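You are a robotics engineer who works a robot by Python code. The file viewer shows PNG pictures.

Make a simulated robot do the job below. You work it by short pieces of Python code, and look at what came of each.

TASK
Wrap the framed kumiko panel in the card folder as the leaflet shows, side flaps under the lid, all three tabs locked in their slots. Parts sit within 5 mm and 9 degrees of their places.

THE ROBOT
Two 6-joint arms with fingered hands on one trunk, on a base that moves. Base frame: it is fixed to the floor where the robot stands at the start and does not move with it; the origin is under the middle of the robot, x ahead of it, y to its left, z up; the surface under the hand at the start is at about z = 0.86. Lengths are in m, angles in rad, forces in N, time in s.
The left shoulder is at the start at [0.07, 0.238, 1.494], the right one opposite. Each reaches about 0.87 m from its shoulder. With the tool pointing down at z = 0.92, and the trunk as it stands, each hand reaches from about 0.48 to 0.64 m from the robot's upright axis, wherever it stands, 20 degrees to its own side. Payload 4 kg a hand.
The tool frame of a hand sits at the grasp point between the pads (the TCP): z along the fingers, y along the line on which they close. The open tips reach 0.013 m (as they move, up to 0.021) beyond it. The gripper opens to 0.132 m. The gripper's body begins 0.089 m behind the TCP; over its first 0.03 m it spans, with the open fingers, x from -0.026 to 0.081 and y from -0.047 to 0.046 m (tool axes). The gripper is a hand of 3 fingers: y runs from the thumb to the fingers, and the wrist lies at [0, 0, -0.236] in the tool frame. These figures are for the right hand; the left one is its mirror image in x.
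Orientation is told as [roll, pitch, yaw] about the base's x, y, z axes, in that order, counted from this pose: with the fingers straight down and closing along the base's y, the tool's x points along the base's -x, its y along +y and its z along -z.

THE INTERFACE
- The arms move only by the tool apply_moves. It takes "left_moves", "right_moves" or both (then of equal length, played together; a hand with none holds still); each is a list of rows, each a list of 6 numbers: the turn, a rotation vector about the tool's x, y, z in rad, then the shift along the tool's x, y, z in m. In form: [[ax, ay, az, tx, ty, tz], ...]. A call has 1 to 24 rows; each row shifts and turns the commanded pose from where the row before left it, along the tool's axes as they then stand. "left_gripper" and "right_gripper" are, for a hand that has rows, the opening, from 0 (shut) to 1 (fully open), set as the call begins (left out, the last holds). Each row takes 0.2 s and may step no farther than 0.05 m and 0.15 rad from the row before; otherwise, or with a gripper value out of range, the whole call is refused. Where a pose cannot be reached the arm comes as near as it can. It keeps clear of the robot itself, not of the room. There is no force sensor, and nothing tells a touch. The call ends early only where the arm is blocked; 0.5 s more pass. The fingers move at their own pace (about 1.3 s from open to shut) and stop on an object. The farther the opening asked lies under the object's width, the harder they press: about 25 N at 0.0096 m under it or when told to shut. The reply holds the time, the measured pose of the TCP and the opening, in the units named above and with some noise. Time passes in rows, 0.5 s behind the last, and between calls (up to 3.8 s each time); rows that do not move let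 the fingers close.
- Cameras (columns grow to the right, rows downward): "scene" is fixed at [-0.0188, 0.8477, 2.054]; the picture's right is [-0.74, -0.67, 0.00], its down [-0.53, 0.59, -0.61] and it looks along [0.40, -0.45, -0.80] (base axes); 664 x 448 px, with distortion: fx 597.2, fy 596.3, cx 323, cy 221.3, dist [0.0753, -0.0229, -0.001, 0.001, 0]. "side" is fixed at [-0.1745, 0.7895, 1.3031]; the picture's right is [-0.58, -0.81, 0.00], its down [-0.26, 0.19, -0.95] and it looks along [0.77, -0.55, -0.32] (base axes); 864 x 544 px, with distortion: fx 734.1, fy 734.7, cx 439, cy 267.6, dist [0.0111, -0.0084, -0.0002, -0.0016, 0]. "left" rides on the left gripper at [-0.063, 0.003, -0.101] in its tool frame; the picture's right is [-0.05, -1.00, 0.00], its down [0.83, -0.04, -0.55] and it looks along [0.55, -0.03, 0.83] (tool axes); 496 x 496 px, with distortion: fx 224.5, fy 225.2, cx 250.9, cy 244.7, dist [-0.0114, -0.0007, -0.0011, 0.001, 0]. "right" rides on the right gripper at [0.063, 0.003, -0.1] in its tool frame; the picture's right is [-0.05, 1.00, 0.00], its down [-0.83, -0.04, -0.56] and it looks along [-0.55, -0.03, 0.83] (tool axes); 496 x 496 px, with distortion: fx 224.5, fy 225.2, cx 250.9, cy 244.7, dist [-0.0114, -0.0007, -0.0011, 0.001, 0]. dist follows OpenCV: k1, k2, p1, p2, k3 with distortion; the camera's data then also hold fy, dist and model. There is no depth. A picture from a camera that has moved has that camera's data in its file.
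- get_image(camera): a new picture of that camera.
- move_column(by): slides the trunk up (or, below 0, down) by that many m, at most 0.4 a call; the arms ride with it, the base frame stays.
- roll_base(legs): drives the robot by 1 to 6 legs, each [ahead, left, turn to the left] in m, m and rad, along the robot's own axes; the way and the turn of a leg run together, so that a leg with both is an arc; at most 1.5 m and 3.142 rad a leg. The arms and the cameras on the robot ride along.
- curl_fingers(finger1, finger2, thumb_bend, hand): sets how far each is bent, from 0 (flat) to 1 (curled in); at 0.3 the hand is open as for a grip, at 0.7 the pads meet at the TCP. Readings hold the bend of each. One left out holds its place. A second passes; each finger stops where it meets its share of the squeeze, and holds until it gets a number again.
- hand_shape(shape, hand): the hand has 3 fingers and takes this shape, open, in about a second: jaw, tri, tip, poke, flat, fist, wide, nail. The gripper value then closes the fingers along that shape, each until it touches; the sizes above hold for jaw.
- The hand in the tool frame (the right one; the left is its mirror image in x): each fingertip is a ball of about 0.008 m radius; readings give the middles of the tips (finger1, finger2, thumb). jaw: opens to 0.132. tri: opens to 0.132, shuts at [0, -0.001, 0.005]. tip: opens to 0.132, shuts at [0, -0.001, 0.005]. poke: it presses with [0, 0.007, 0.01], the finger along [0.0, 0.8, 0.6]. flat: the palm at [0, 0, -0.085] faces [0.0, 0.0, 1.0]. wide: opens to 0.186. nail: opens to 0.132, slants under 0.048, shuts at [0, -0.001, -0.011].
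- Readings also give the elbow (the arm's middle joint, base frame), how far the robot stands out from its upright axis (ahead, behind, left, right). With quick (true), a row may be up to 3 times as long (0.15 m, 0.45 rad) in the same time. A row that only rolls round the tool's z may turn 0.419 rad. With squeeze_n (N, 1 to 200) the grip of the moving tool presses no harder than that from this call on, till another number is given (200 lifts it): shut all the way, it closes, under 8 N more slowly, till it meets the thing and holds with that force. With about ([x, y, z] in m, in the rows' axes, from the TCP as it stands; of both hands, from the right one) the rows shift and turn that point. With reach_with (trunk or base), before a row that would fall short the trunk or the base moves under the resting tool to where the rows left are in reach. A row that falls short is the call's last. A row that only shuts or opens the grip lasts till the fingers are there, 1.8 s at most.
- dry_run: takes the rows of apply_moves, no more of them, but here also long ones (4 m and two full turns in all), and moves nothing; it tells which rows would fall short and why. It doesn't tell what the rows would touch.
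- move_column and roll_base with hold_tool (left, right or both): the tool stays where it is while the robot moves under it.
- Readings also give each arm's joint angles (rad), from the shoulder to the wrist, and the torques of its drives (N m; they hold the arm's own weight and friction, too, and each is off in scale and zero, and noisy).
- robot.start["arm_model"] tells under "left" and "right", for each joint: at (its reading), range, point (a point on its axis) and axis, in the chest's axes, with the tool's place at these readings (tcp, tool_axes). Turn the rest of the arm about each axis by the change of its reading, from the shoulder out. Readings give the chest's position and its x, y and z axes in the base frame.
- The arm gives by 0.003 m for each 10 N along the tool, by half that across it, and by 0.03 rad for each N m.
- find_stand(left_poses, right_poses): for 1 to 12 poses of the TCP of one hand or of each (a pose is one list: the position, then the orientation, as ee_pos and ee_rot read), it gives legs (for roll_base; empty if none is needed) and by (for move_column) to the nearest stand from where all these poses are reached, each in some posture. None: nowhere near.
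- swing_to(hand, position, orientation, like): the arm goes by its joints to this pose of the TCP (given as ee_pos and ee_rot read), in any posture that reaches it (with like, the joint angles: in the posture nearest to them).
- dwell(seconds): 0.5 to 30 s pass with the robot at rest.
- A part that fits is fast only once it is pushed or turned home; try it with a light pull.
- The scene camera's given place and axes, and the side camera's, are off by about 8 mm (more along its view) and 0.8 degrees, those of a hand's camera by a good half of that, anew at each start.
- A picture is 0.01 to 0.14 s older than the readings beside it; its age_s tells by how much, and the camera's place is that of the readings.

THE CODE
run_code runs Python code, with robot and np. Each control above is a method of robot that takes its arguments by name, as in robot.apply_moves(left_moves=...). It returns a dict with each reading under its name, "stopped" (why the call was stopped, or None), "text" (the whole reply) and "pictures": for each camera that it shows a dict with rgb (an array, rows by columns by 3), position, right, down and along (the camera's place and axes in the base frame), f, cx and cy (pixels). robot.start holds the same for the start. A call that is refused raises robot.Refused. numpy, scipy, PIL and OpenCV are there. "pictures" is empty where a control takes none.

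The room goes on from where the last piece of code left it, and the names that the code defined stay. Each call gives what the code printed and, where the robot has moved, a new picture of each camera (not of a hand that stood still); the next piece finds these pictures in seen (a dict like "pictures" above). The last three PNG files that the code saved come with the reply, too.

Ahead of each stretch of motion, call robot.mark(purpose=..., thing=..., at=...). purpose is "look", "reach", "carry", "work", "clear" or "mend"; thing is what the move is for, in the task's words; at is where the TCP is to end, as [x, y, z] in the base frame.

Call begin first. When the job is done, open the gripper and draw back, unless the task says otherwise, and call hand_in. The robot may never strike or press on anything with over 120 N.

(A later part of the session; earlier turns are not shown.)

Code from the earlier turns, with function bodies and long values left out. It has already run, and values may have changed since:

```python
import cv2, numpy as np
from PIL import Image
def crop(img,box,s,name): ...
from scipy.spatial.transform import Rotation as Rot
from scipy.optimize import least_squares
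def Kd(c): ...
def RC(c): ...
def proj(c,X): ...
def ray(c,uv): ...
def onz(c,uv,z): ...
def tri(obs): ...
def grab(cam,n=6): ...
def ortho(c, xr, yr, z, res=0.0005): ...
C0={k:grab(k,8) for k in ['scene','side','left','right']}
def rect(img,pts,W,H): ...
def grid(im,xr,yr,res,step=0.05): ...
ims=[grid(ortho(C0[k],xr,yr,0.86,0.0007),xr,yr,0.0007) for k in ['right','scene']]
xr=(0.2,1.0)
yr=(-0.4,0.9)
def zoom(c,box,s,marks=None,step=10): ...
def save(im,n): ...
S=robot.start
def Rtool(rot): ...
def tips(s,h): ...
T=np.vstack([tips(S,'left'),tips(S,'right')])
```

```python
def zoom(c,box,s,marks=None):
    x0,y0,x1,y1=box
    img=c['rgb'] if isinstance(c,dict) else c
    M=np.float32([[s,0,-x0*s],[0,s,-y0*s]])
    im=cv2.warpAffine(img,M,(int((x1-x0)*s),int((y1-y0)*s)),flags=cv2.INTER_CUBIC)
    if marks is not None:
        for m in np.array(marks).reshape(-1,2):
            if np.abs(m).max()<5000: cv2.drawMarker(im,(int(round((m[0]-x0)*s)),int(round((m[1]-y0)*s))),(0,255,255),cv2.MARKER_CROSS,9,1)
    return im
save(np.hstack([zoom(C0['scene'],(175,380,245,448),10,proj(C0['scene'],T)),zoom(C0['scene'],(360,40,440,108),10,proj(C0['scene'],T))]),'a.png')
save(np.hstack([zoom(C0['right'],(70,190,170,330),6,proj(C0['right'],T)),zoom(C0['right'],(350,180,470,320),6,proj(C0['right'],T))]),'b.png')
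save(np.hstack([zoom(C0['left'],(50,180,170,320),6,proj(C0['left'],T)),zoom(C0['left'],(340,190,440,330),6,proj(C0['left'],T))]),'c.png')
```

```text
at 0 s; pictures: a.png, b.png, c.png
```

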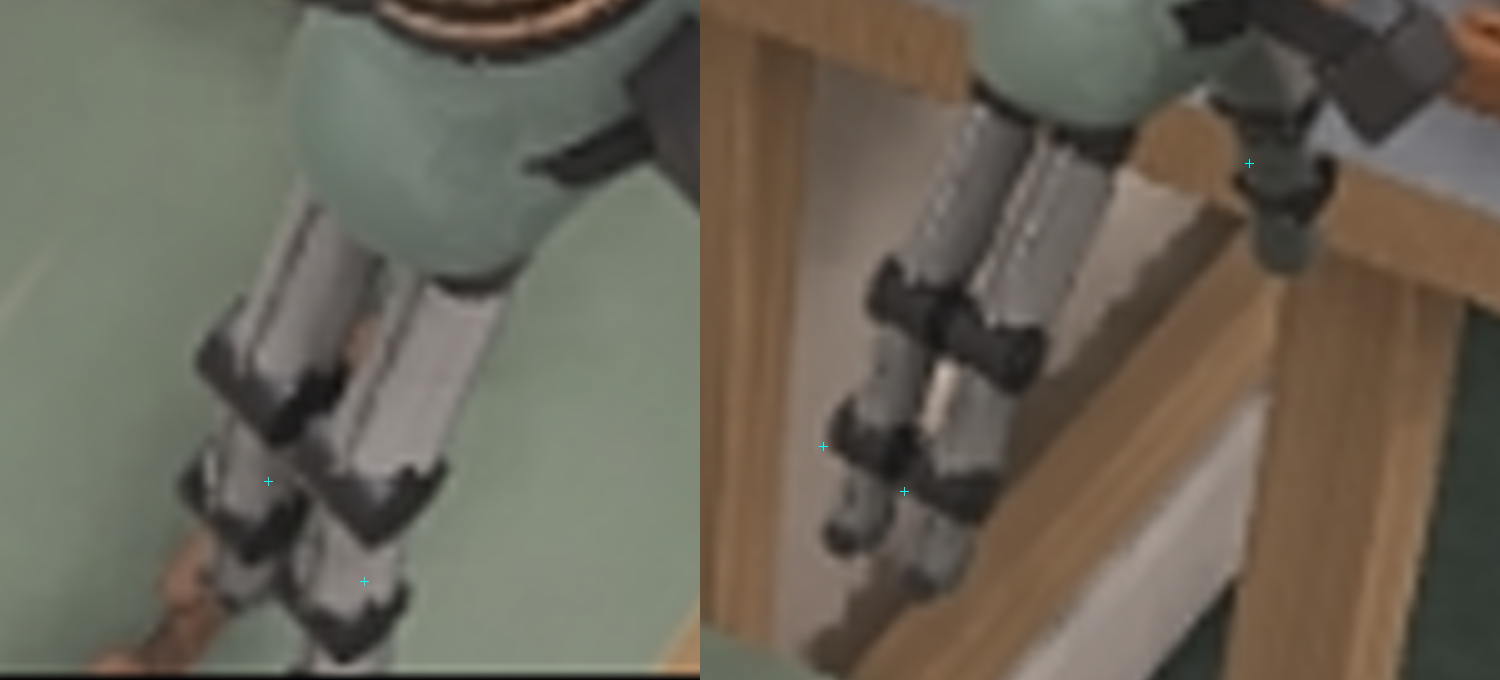

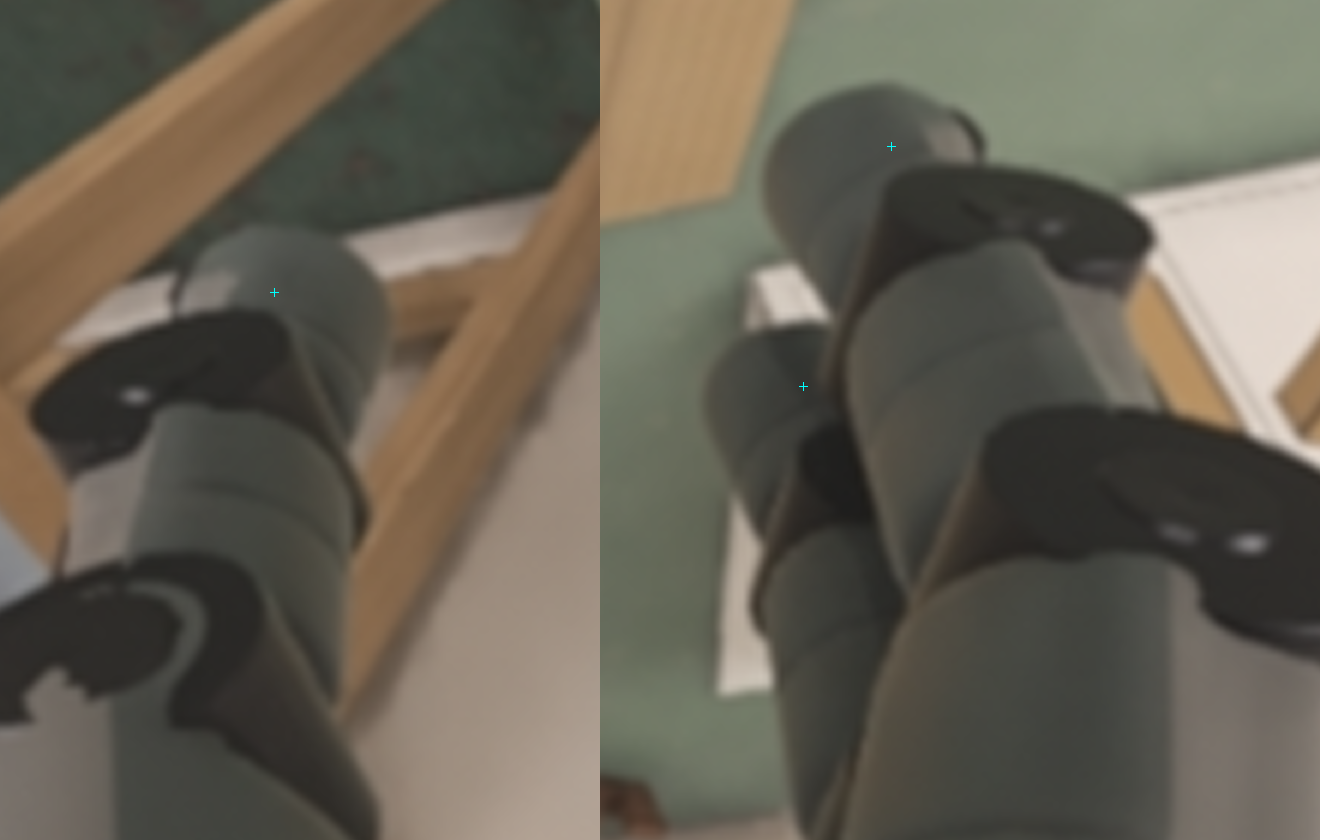

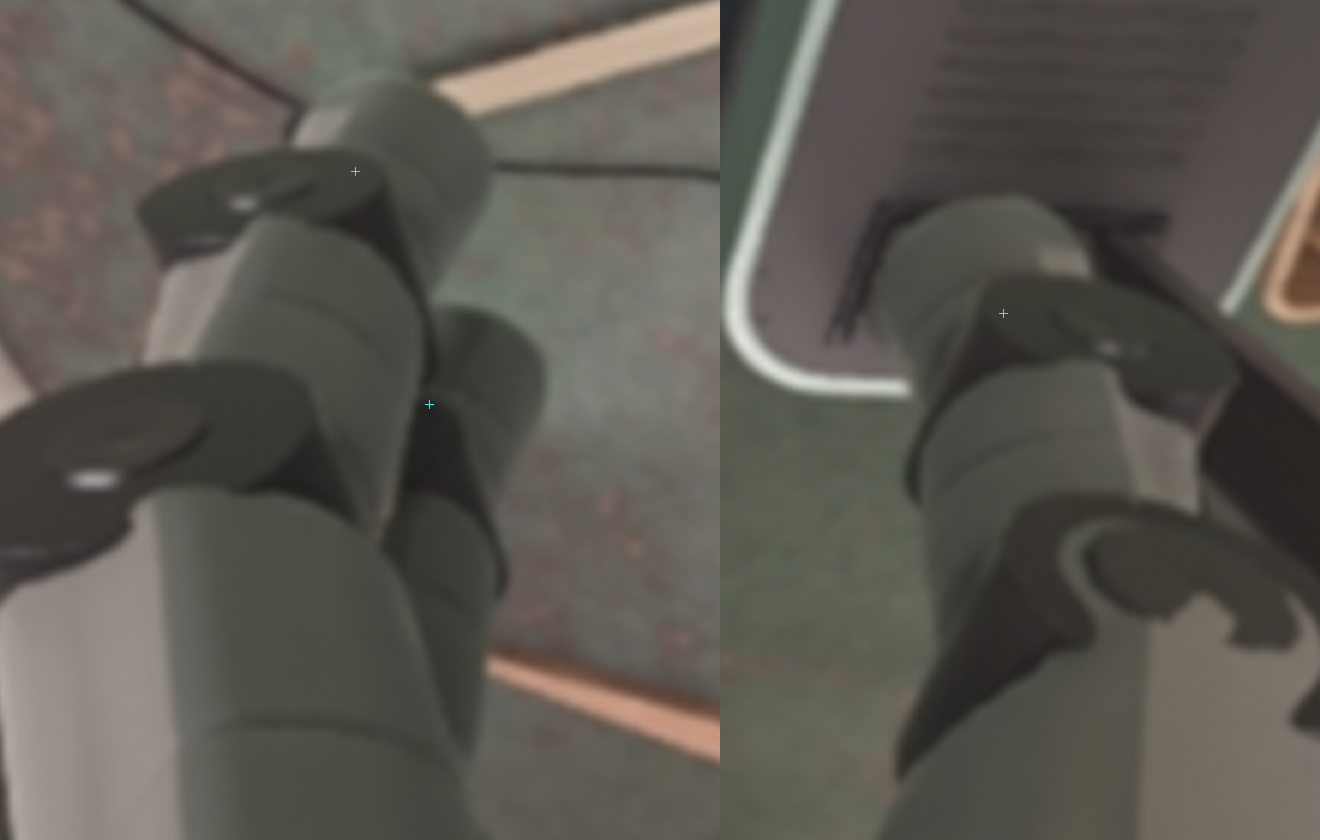

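```python
save(zoom(C0['scene'],(265,60,475,220),7),'a.png')
save(zoom(C0['right'],(200,110,410,320),6),'b.png')
save(zoom(C0['side'],(425,210,735,340),5),'c.png')
```

```text
at 0 s; pictures: a.png, b.png, c.png
```

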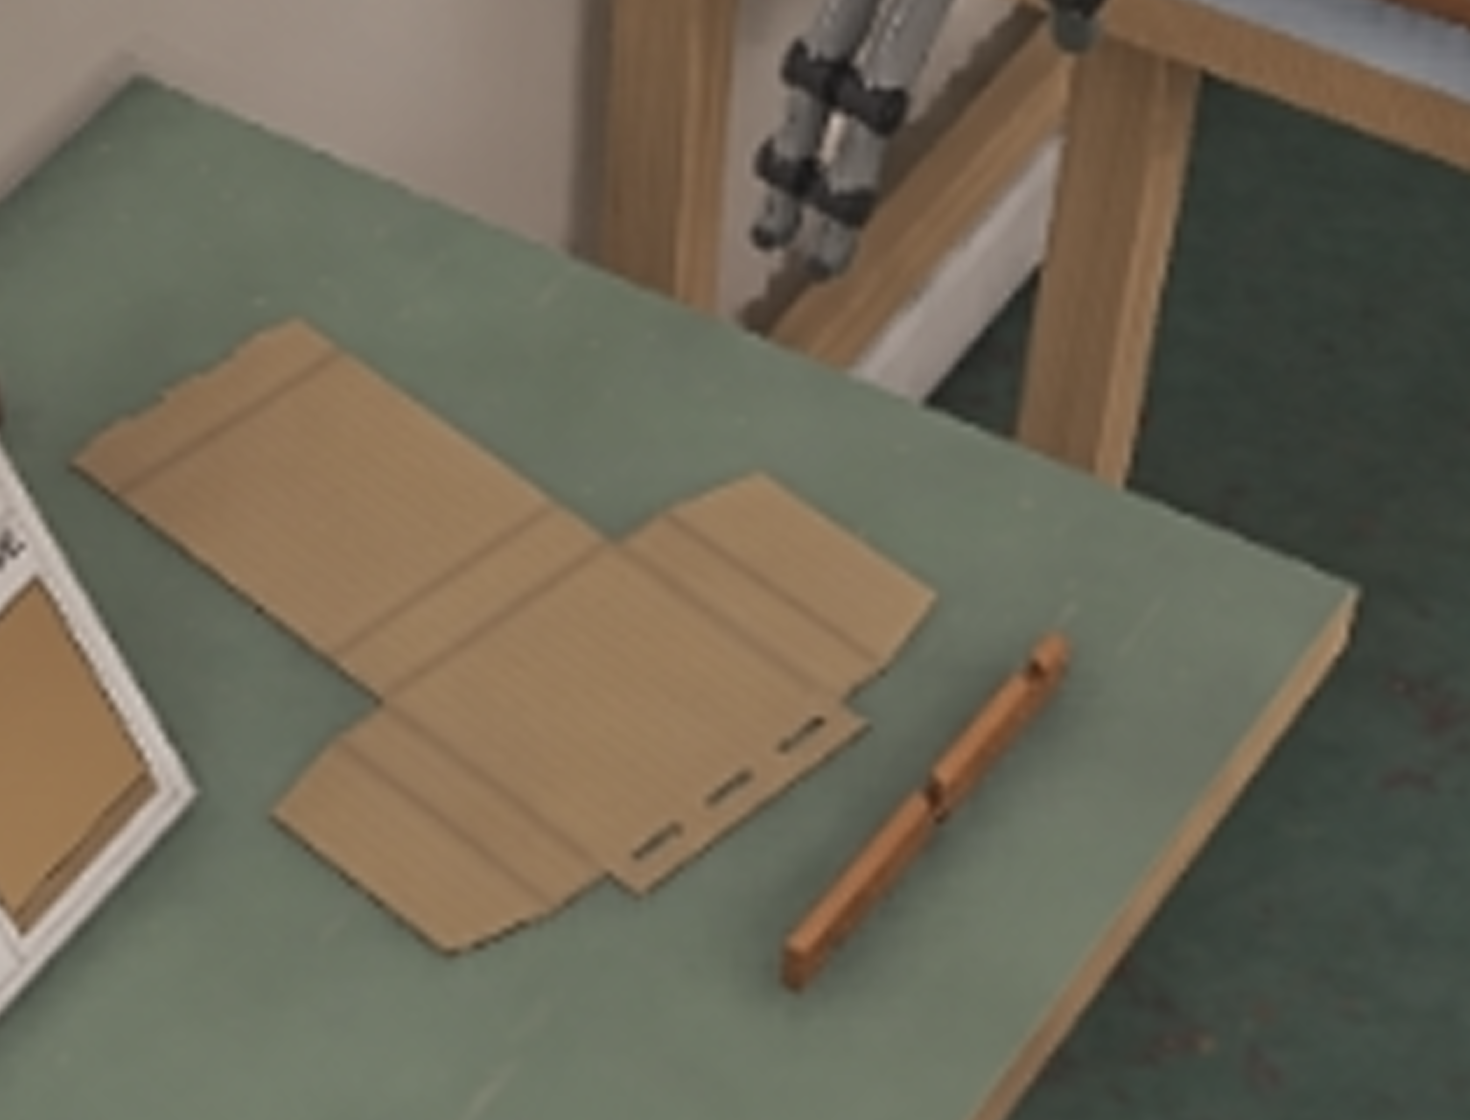

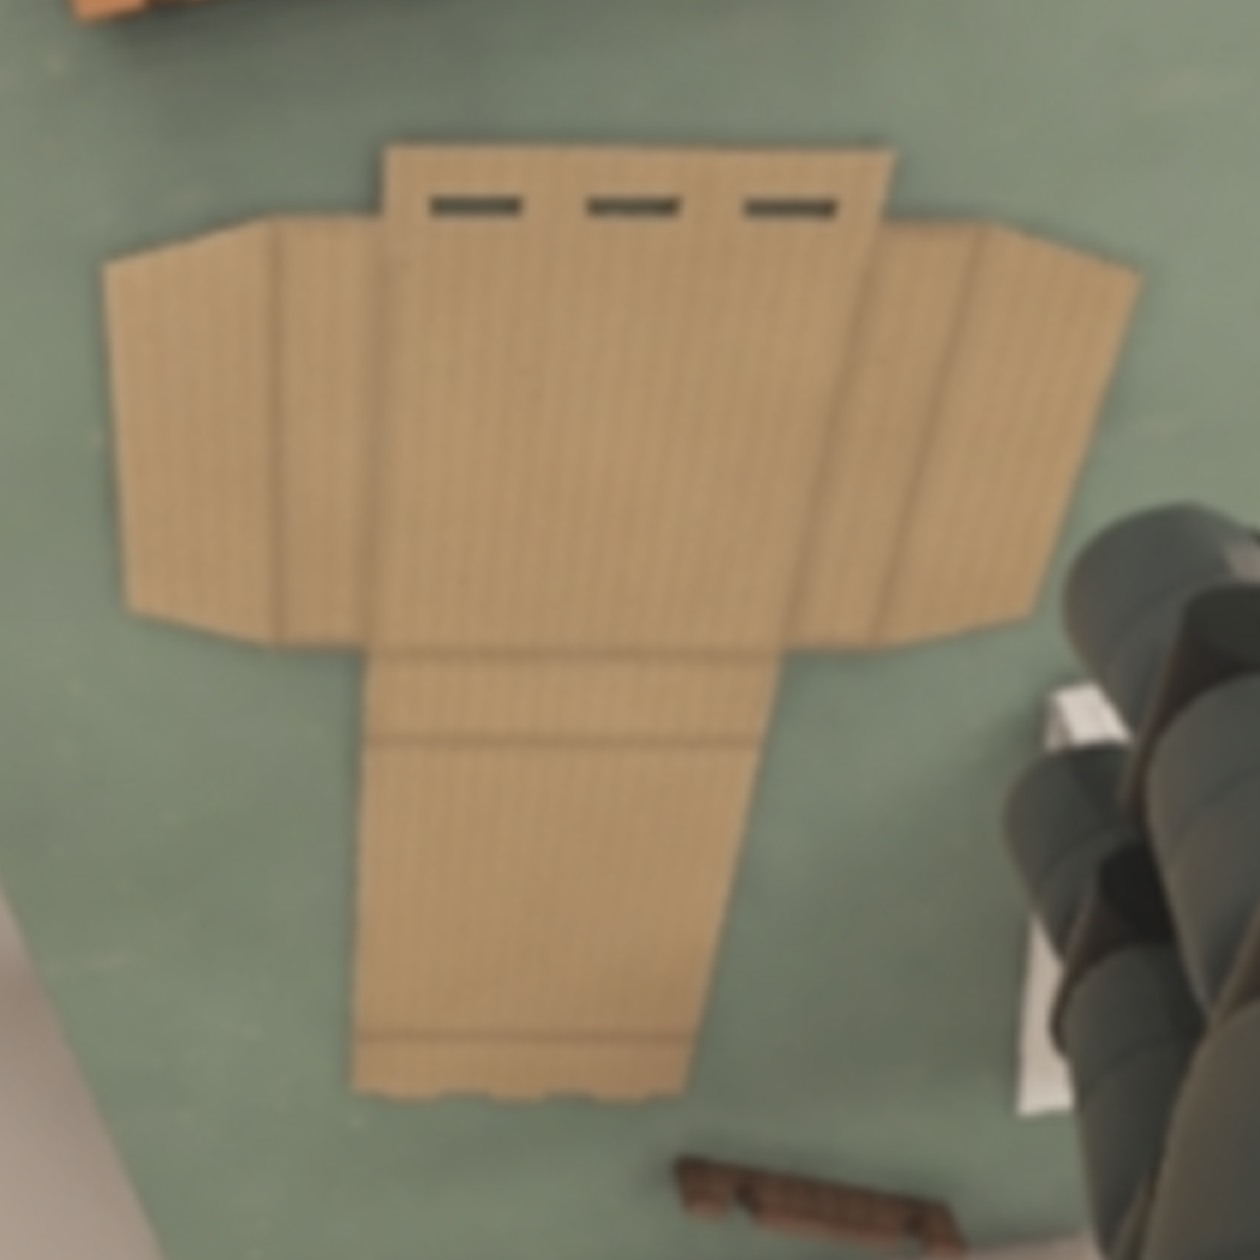

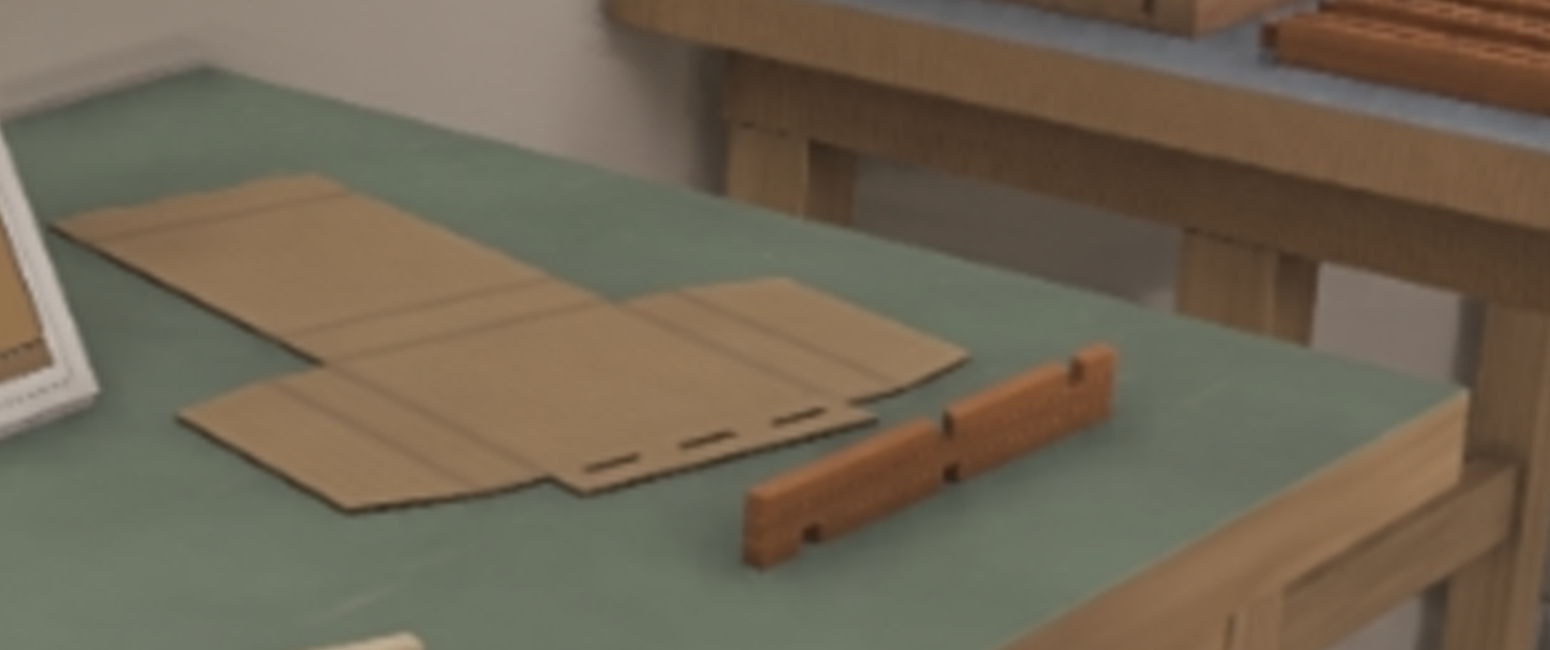

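```python
save(zoom(C0['left'],(70,0,470,190),4),'a.png')
save(zoom(C0['side'],(60,330,360,544),5),'b.png')
save(zoom(C0['scene'],(150,220,370,400),6),'c.png')
```

```text
at 0 s; pictures: a.png, b.png, c.png
```

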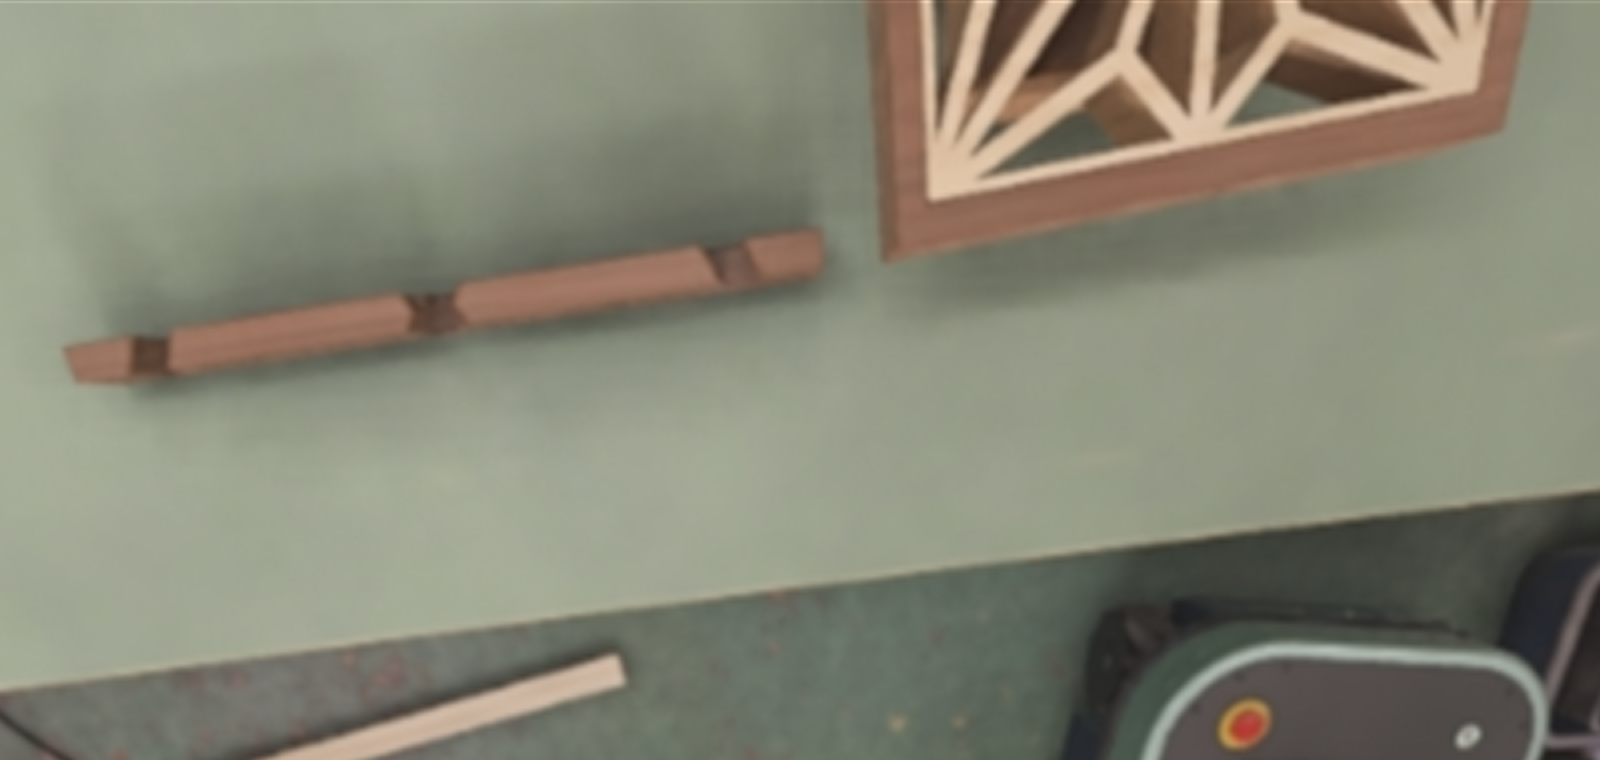

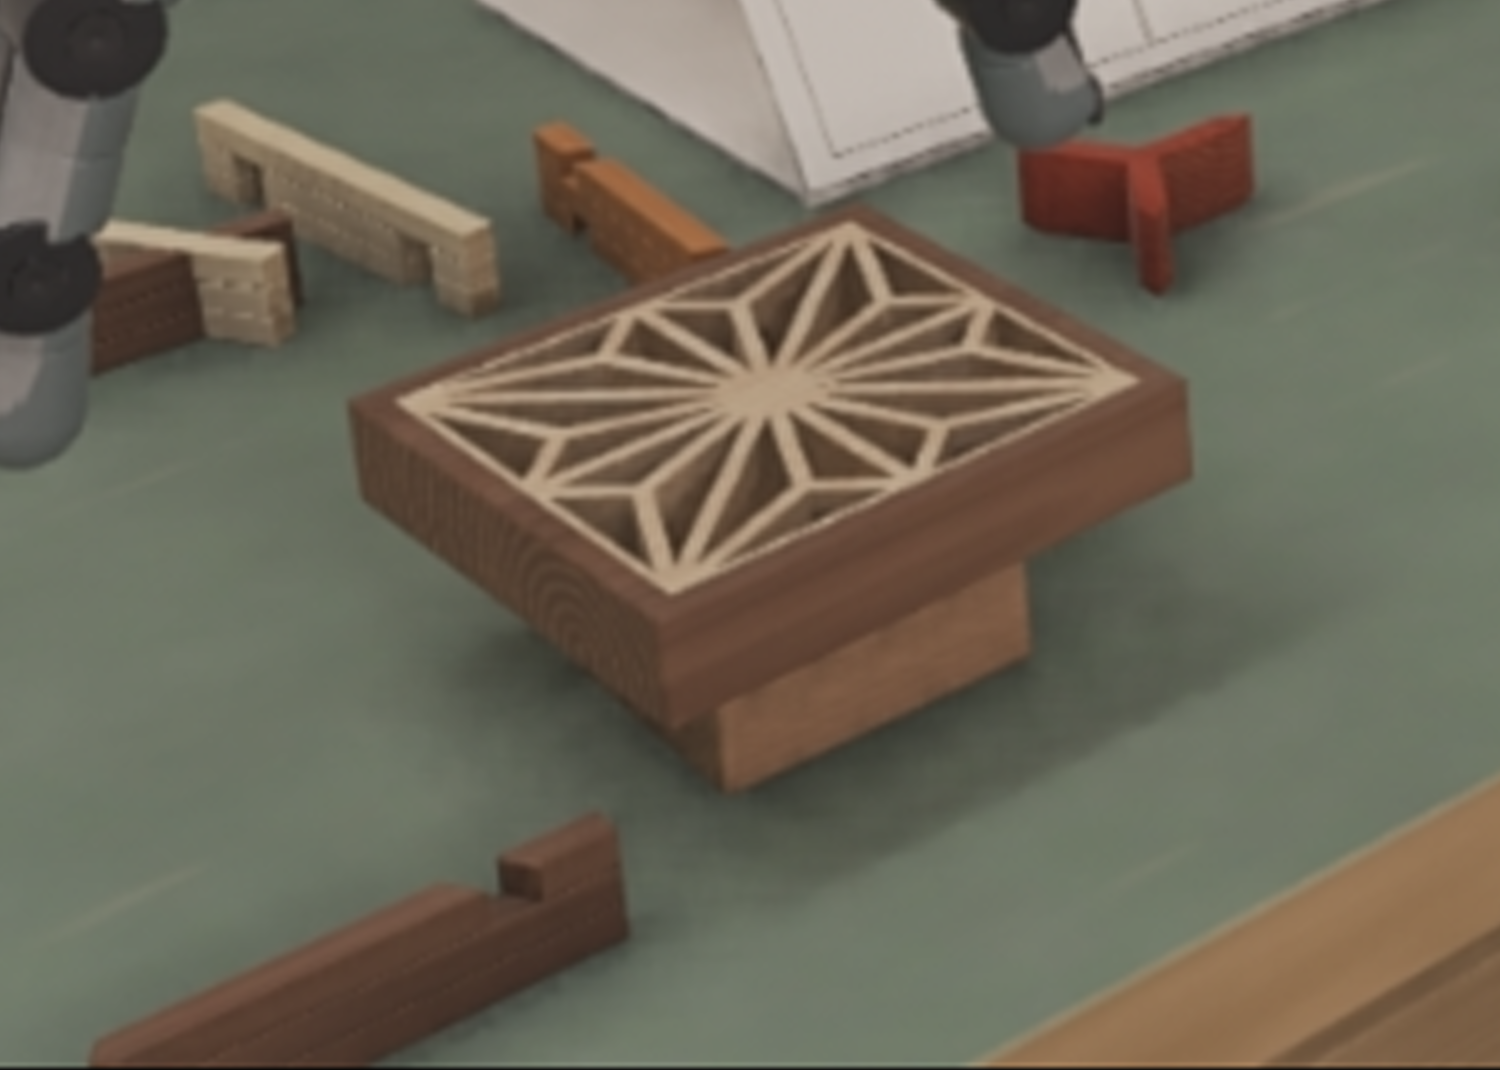

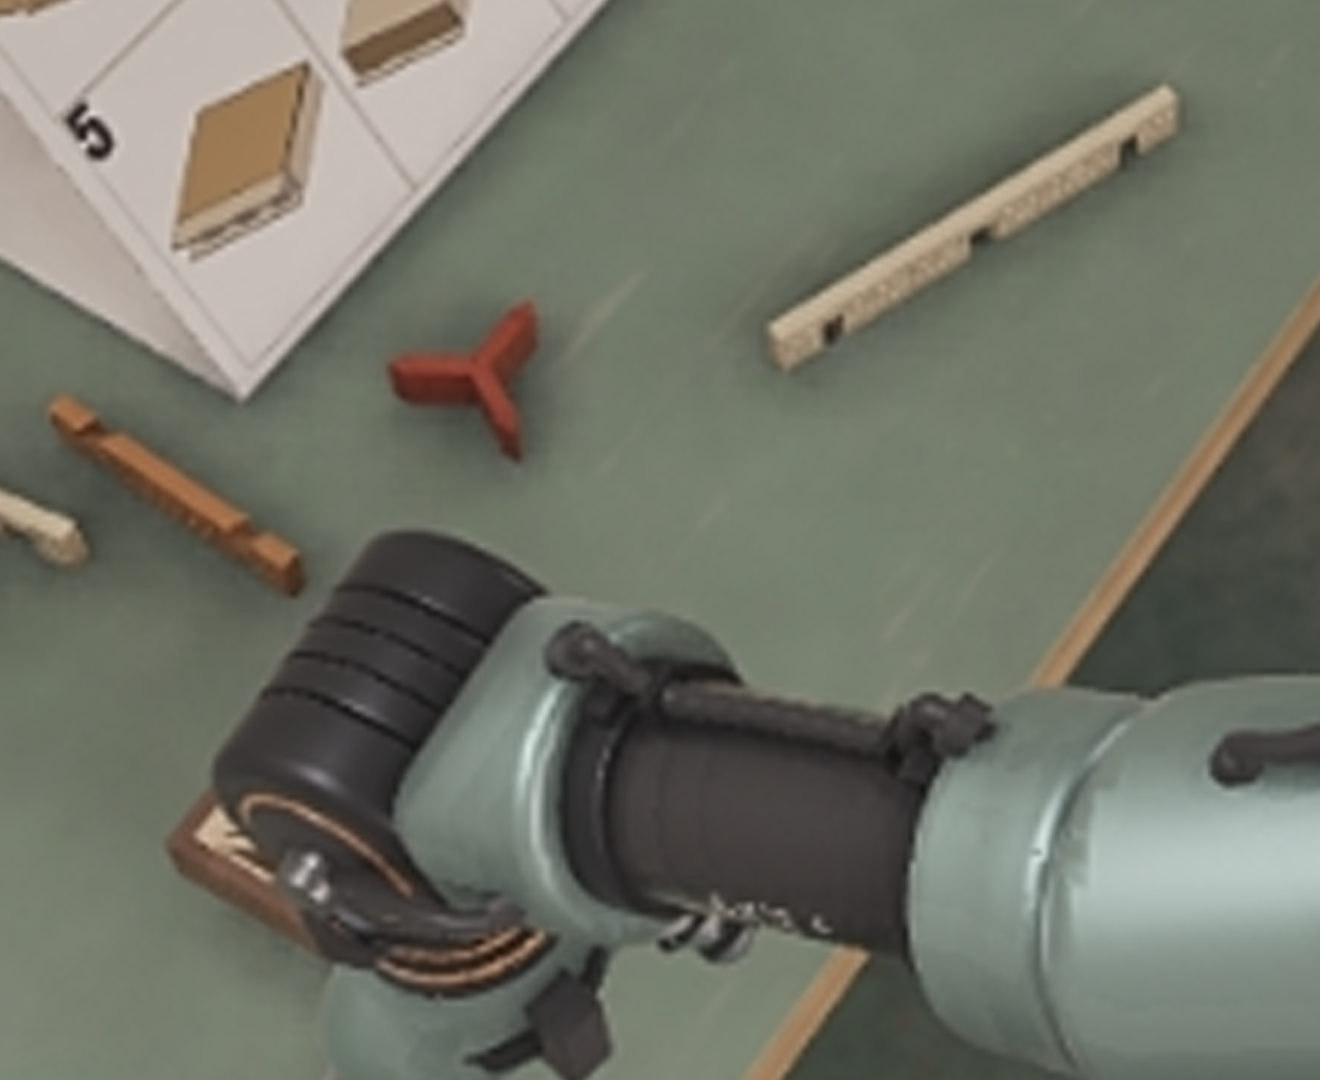

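```python
def corr(c,p):
    d=dict(c);R=RC(c);d['position']=np.array(c['position'])+R.T@p[3:6]
    R2=Rot.from_rotvec(p[:3]).as_matrix()@R
    d['right'],d['down'],d['along']=R2;return d
def Z(p,s,o): return np.array(p,float)/s+np.array(o)
sc=lambda *p:Z(p,7,(265,60)); ri=lambda *p:Z(p,6,(200,110)); si=lambda *p:Z(p,5,(425,210))
names=['fx','fy','fyaw','zt','hw','hb','lip','sw','sf','tap','bw','lid','ff','slx','sly','px','py','pyaw','pz','ph','pi','pt','tx1','ty1','tx2','ty2']
x0=dict(fx=.69,fy=-.05,fyaw=-.06,zt=.86,hw=.063,hb=.062,lip=.075,sw=.028,sf=.047,tap=.05,bw=.029,lid=.127,ff=.028,slx=.064,sly=.04,px=.5,py=.57,pyaw=.2,pz=.92,ph=.06,pi=.052,pt=.024,tx1=.5,ty1=-.29,tx2=1.1,ty2=-.18)
def Rz(a): return Rot.from_rotvec([0,0,a]).as_matrix()
def Rx(a): return Rot.from_rotvec([a,0,0]).as_matrix()
def Ry(a): return Rot.from_rotvec([0,a,0]).as_matrix()
def model(m):
    F=lambda u,v:np.array([m['fx'],m['fy'],m['zt']+.002])+Rz(m['fyaw'])@np.array([u,v,0])
    hw,hb=m['hw'],m['hb'];o=hw+m['sw']+m['sf'];e=hb+m['bw']+m['lid']+m['ff']
    D=dict(FL=F(-m['lip'],hw),FR=F(-m['lip'],-hw),LF=F(-m['tap'],o),LB=F(m['tap'],o),RF=F(-m['tap'],-o),RB=F(m['tap'],-o),IL=F(hb,hw),IR=F(hb,-hw),EL=F(e,hw),ER=F(e,-hw),SR=F(-m['slx'],-m['sly']),SM=F(-m['slx'],0),SL=F(-m['slx'],m['sly']),
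      W1=F(hb+m['bw'],0),W2=F(hb+m['bw']+m['lid'],0),WL=F(0,hw+m['sw']),WR=F(0,-hw-m['sw']),
      BL=F(hb+m['bw'],hw),BR=F(hb+m['bw'],-hw),CL=F(hb+m['bw']+m['lid'],hw),CR=F(hb+m['bw']+m['lid'],-hw),WLB=F(hb-.001,hw+m['sw']),WRB=F(hb-.001,-hw-m['sw']),WLF=F(-hb+.001,hw+m['sw']),WRF=F(-hb+.001,-hw-m['sw']))
    Pn=lambda u,v,w=0:np.array([m['px'],m['py'],m['pz']])+Rz(m['pyaw'])@np.array([u,v,w])
    for n,(a,b) in dict(fl=(-1,1),fr=(-1,-1),bl=(1,1),br=(1,-1)).items():
        D['o'+n]=Pn(a*m['ph'],b*m['ph']);D['i'+n]=Pn(a*m['pi'],b*m['pi']);D['u'+n]=Pn(a*m['ph'],b*m['ph'],-m['pt'])
    D['T1']=np.array([m['tx1'],m['ty1'],m['zt']]);D['T2']=np.array([m['tx2'],m['ty2'],m['zt']])
    return D
OBS=[]
def add(cam,c,n,uv,s=0.5): OBS.append((cam,c,n,np.array(uv,float),s))
for n,a,b,c_ in [('FL',(640,893),(897,149),(585,491)),('FR',(870,723),(385,146),(878,418)),('LF',(451,951),(1143,273),(348,509)),('LB',(273,815),(1031,611),(177,414)),('RF',(937,596),(103,266),(971,355)),('RB',(760,470),(128,609),(785,277)),('IL',(383,701),(781,652),(326,363)),('IR',(616,543),(367,650),(612,301)),('EL',(70,461),(685,1094),(52,222)),('ER',(299,317),(352,1089),(313,172)),('SR',(801,735),(476,206),(799,416)),('SM',(729,788),(633,207),(707,440)),('SL',(657,842),(790,208),(611,463)),
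   ('BL',(335,660),(762,744),(275,338)),('BR',(553,504),(364,741),(548,278)),('CL',(115,494),(698,1037),(92,241)),('CR',(344,350),(355,1035),(353,192))]:
    add('scene',C0['scene'],n,sc(*a));add('right',C0['right'],n,ri(*b));add('side',C0['side'],n,si(*c_))
for n,b in [('WLB',(874,646)),('WRB',(277,644)),('WLF',(986,223)),('WRF',(274,216))]: add('right',C0['right'],n,ri(*b))
add('scene',C0['scene'],'T1',sc(1358,590));add('right',C0['right'],'T1',(117,65),1);add('side',C0['side'],'T1',si(1467,390))
add('scene',C0['scene'],'T2',sc(142,74),1);add('right',C0['right'],'T2',(235,335),1.5);add('side',C0['side'],'T2',si(205,66),1)
s2=lambda *p:Z(p,5,(60,330))
for n,p in dict(ofl=(664,616),ofr=(1187,380),obl=(348,401),obr=(862,203),ifl=(671,595),ifr=(1140,380),ibl=(396,402),ibr=(851,220),ufl=(672,729),ufr=(1193,476),ubl=(362,497)).items(): add('side',C0['side'],n,s2(*p))
l2=lambda *p:Z(p,4,(70,0))
for n,p in dict(ofl=(897,248),ofr=(1504,128),ifl=(930,201),ifr=(1477,90),ufl=(884,263)).items(): add('left',C0['left'],n,l2(*p),0.7)
add('scene',C0['scene'],'obl',Z((166,843),6,(150,220)),0.7);add('scene',C0['scene'],'ibl',Z((193,835),6,(150,220)),0.7)
for cam,i,uv,s in [('side',1,Z((210,432),6,(30,340)),1.5),('side',2,Z((228,352),6,(230,290)),1.5),('side',3,Z((165,407),6,(560,70)),.8),('side',4,Z((97,398),6,(560,70)),.8),('side',5,Z((513,350),6,(560,70)),.8),
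   ('scene',4,Z((158,525),10,(360,40)),.8),('scene',3,Z((238,565),10,(360,40)),.8),('scene',5,Z((587,243),10,(360,40)),.8),('scene',0,Z((245,582),10,(175,380)),1),
   ('right',5,Z((283,315),6,(70,190)),2),('right',3,Z((268,175),6,(350,180)),2),('right',4,Z((190,405),6,(350,180)),2),
   ('left',0,Z((392,165),6,(50,180)),2),('left',1,Z((460,385),6,(50,180)),2),('left',2,Z((262,283),6,(340,190)),2)]:
    add(cam,C0[cam],T[i],uv,s)
cams=['scene','side','left','right']
def BA(verbose=True):
    global M,CP
    def unpack(x): return dict(zip(names,x[:len(names)])),{k:x[len(names)+6*i:len(names)+6*i+6] for i,k in enumerate(cams)}
    def res(x):
        m,cp=unpack(x);D=model(m);r=[];cache={}
        for cam,c,n,uv,s in OBS:
            if id(c) not in cache: cache[id(c)]=corr(c,cp[cam])
            X=D[n] if isinstance(n,str) else n
            r+=list((proj(cache[id(c)],X)-uv)/s)
        for k in cams:
            f=1 if k in('scene','side') else .5
            r+=list(cp[k][:3]/(.011*f))+list(cp[k][3:]/(np.array([.006,.006,.012])*f))
        r.append((m['zt']-.86)/.005)
        return np.array(r)
    x=np.r_[[x0[n] for n in names],np.zeros(24)]
    o=least_squares(res,x,loss='soft_l1',f_scale=2,x_scale=.01)
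    M,CP=unpack(o.x);sd=np.sqrt(np.diag(np.linalg.inv(o.jac.T@o.jac)))
    if verbose:
        print({n:(round(float(M[n]),4),round(float(s),4)) for n,s in zip(names,sd)});print(CP)
        r=res(o.x);print('rms',np.sqrt(np.mean(r**2)))
        for i,ob in enumerate(OBS):
            if np.abs(r[2*i:2*i+2]).max()>2: print(ob[0],ob[2],r[2*i:2*i+2]*ob[4])
BA()
```

```text
{'fx': (0.6874, 0.0011), 'fy': (-0.05, 0.0009), 'fyaw': (-0.0636, 0.0023), 'zt': (0.8613, 0.0009), 'hw': (0.0634, 0.0002), 'hb': (0.0616, 0.0004), 'lip': (0.0772, 0.0005), 'sw': (0.0278, 0.0005), 'sf': (0.0446, 0.0005), 'tap': (0.0485, 0.0003), 'bw': (0.0328, 0.0007), 'lid': (0.1258, 0.001), 'ff': (0.0282, 0.001), 'slx': (0.0633, 0.0004), 'sly': (0.0403, 0.0004), 'px': (0.5006, 0.0012), 'py': (0.5842, 0.0006), 'pyaw': (0.2145, 0.0028), 'pz': (0.9236, 0.0011), 'ph': (0.0595, 0.0003), 'pi': (0.0529, 0.0003), 'pt': (0.0226, 0.0004), 'tx1': (0.5113, 0.0012), 'ty1': (-0.2991, 0.0016), 'tx2': (1.0939, 0.0038), 'ty2': (-0.1991, 0.003)}
{'scene': array([-0.0102,  0.005 ,  0.0122,  0.0025, -0.0021,  0.0053]), 'side': array([ 0.0021,  0.0006,  0.0037,  0.0018, -0.0012,  0.0038]), 'left': array([-0.0031,  0.0004, -0.0016, -0.0003,  0.0021, -0.0048]), 'right': array([-0.0038,  0.004 , -0.002 ,  0.0009, -0.0016, -0.0022])}
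rms 0.5623645974694202
side BR [ 1.137  -0.1759]
side ofl [-0.7636  1.273 ]
scene [0.3523 0.7346 1.0504] [ 0.1608 -2.3736]
at 0 s; pictures: none, as the robot has not moved
```

```python
def cc(c,k): return corr(c,CP[k])
K0={k:cc(C0[k],k) for k in cams}
xr=(-0.5,1.2);yr=(-1.0,0.7)
ims=[grid(ortho(K0[k],xr,yr,0.0,0.0022),xr,yr,0.0022,0.2) for k in ['scene','left']]
save(np.hstack(ims),'a.png')
ims=[grid(ortho(K0[k],xr,yr,0.0,0.0022),xr,yr,0.0022,0.2) for k in ['side','right']]
save(np.hstack(ims),'b.png')
save(np.hstack([zoom(C0['left'],(310,110,496,290),4),zoom(C0['scene'],(380,268,600,448),4)]),'c.png')
for p in [(1.05,-0.15,0.0),(1.05,-0.15,0.4),(.55,-.24,0),(.55,-.24,.4),(.55,-.24,.8)]: print(p,proj(K0['side'],p))
```

```text
(1.05, -0.15, 0.0) [456.1724 555.493 ]
(1.05, -0.15, 0.4) [458.1298 417.4313]
(0.55, -0.24, 0) [633.3682 673.3283]
(0.55, -0.24, 0.4) [651.8789 513.1785]
(0.55, -0.24, 0.8) [674.0615 321.2127]
at 0 s; pictures: a.png, b.png, c.png
```

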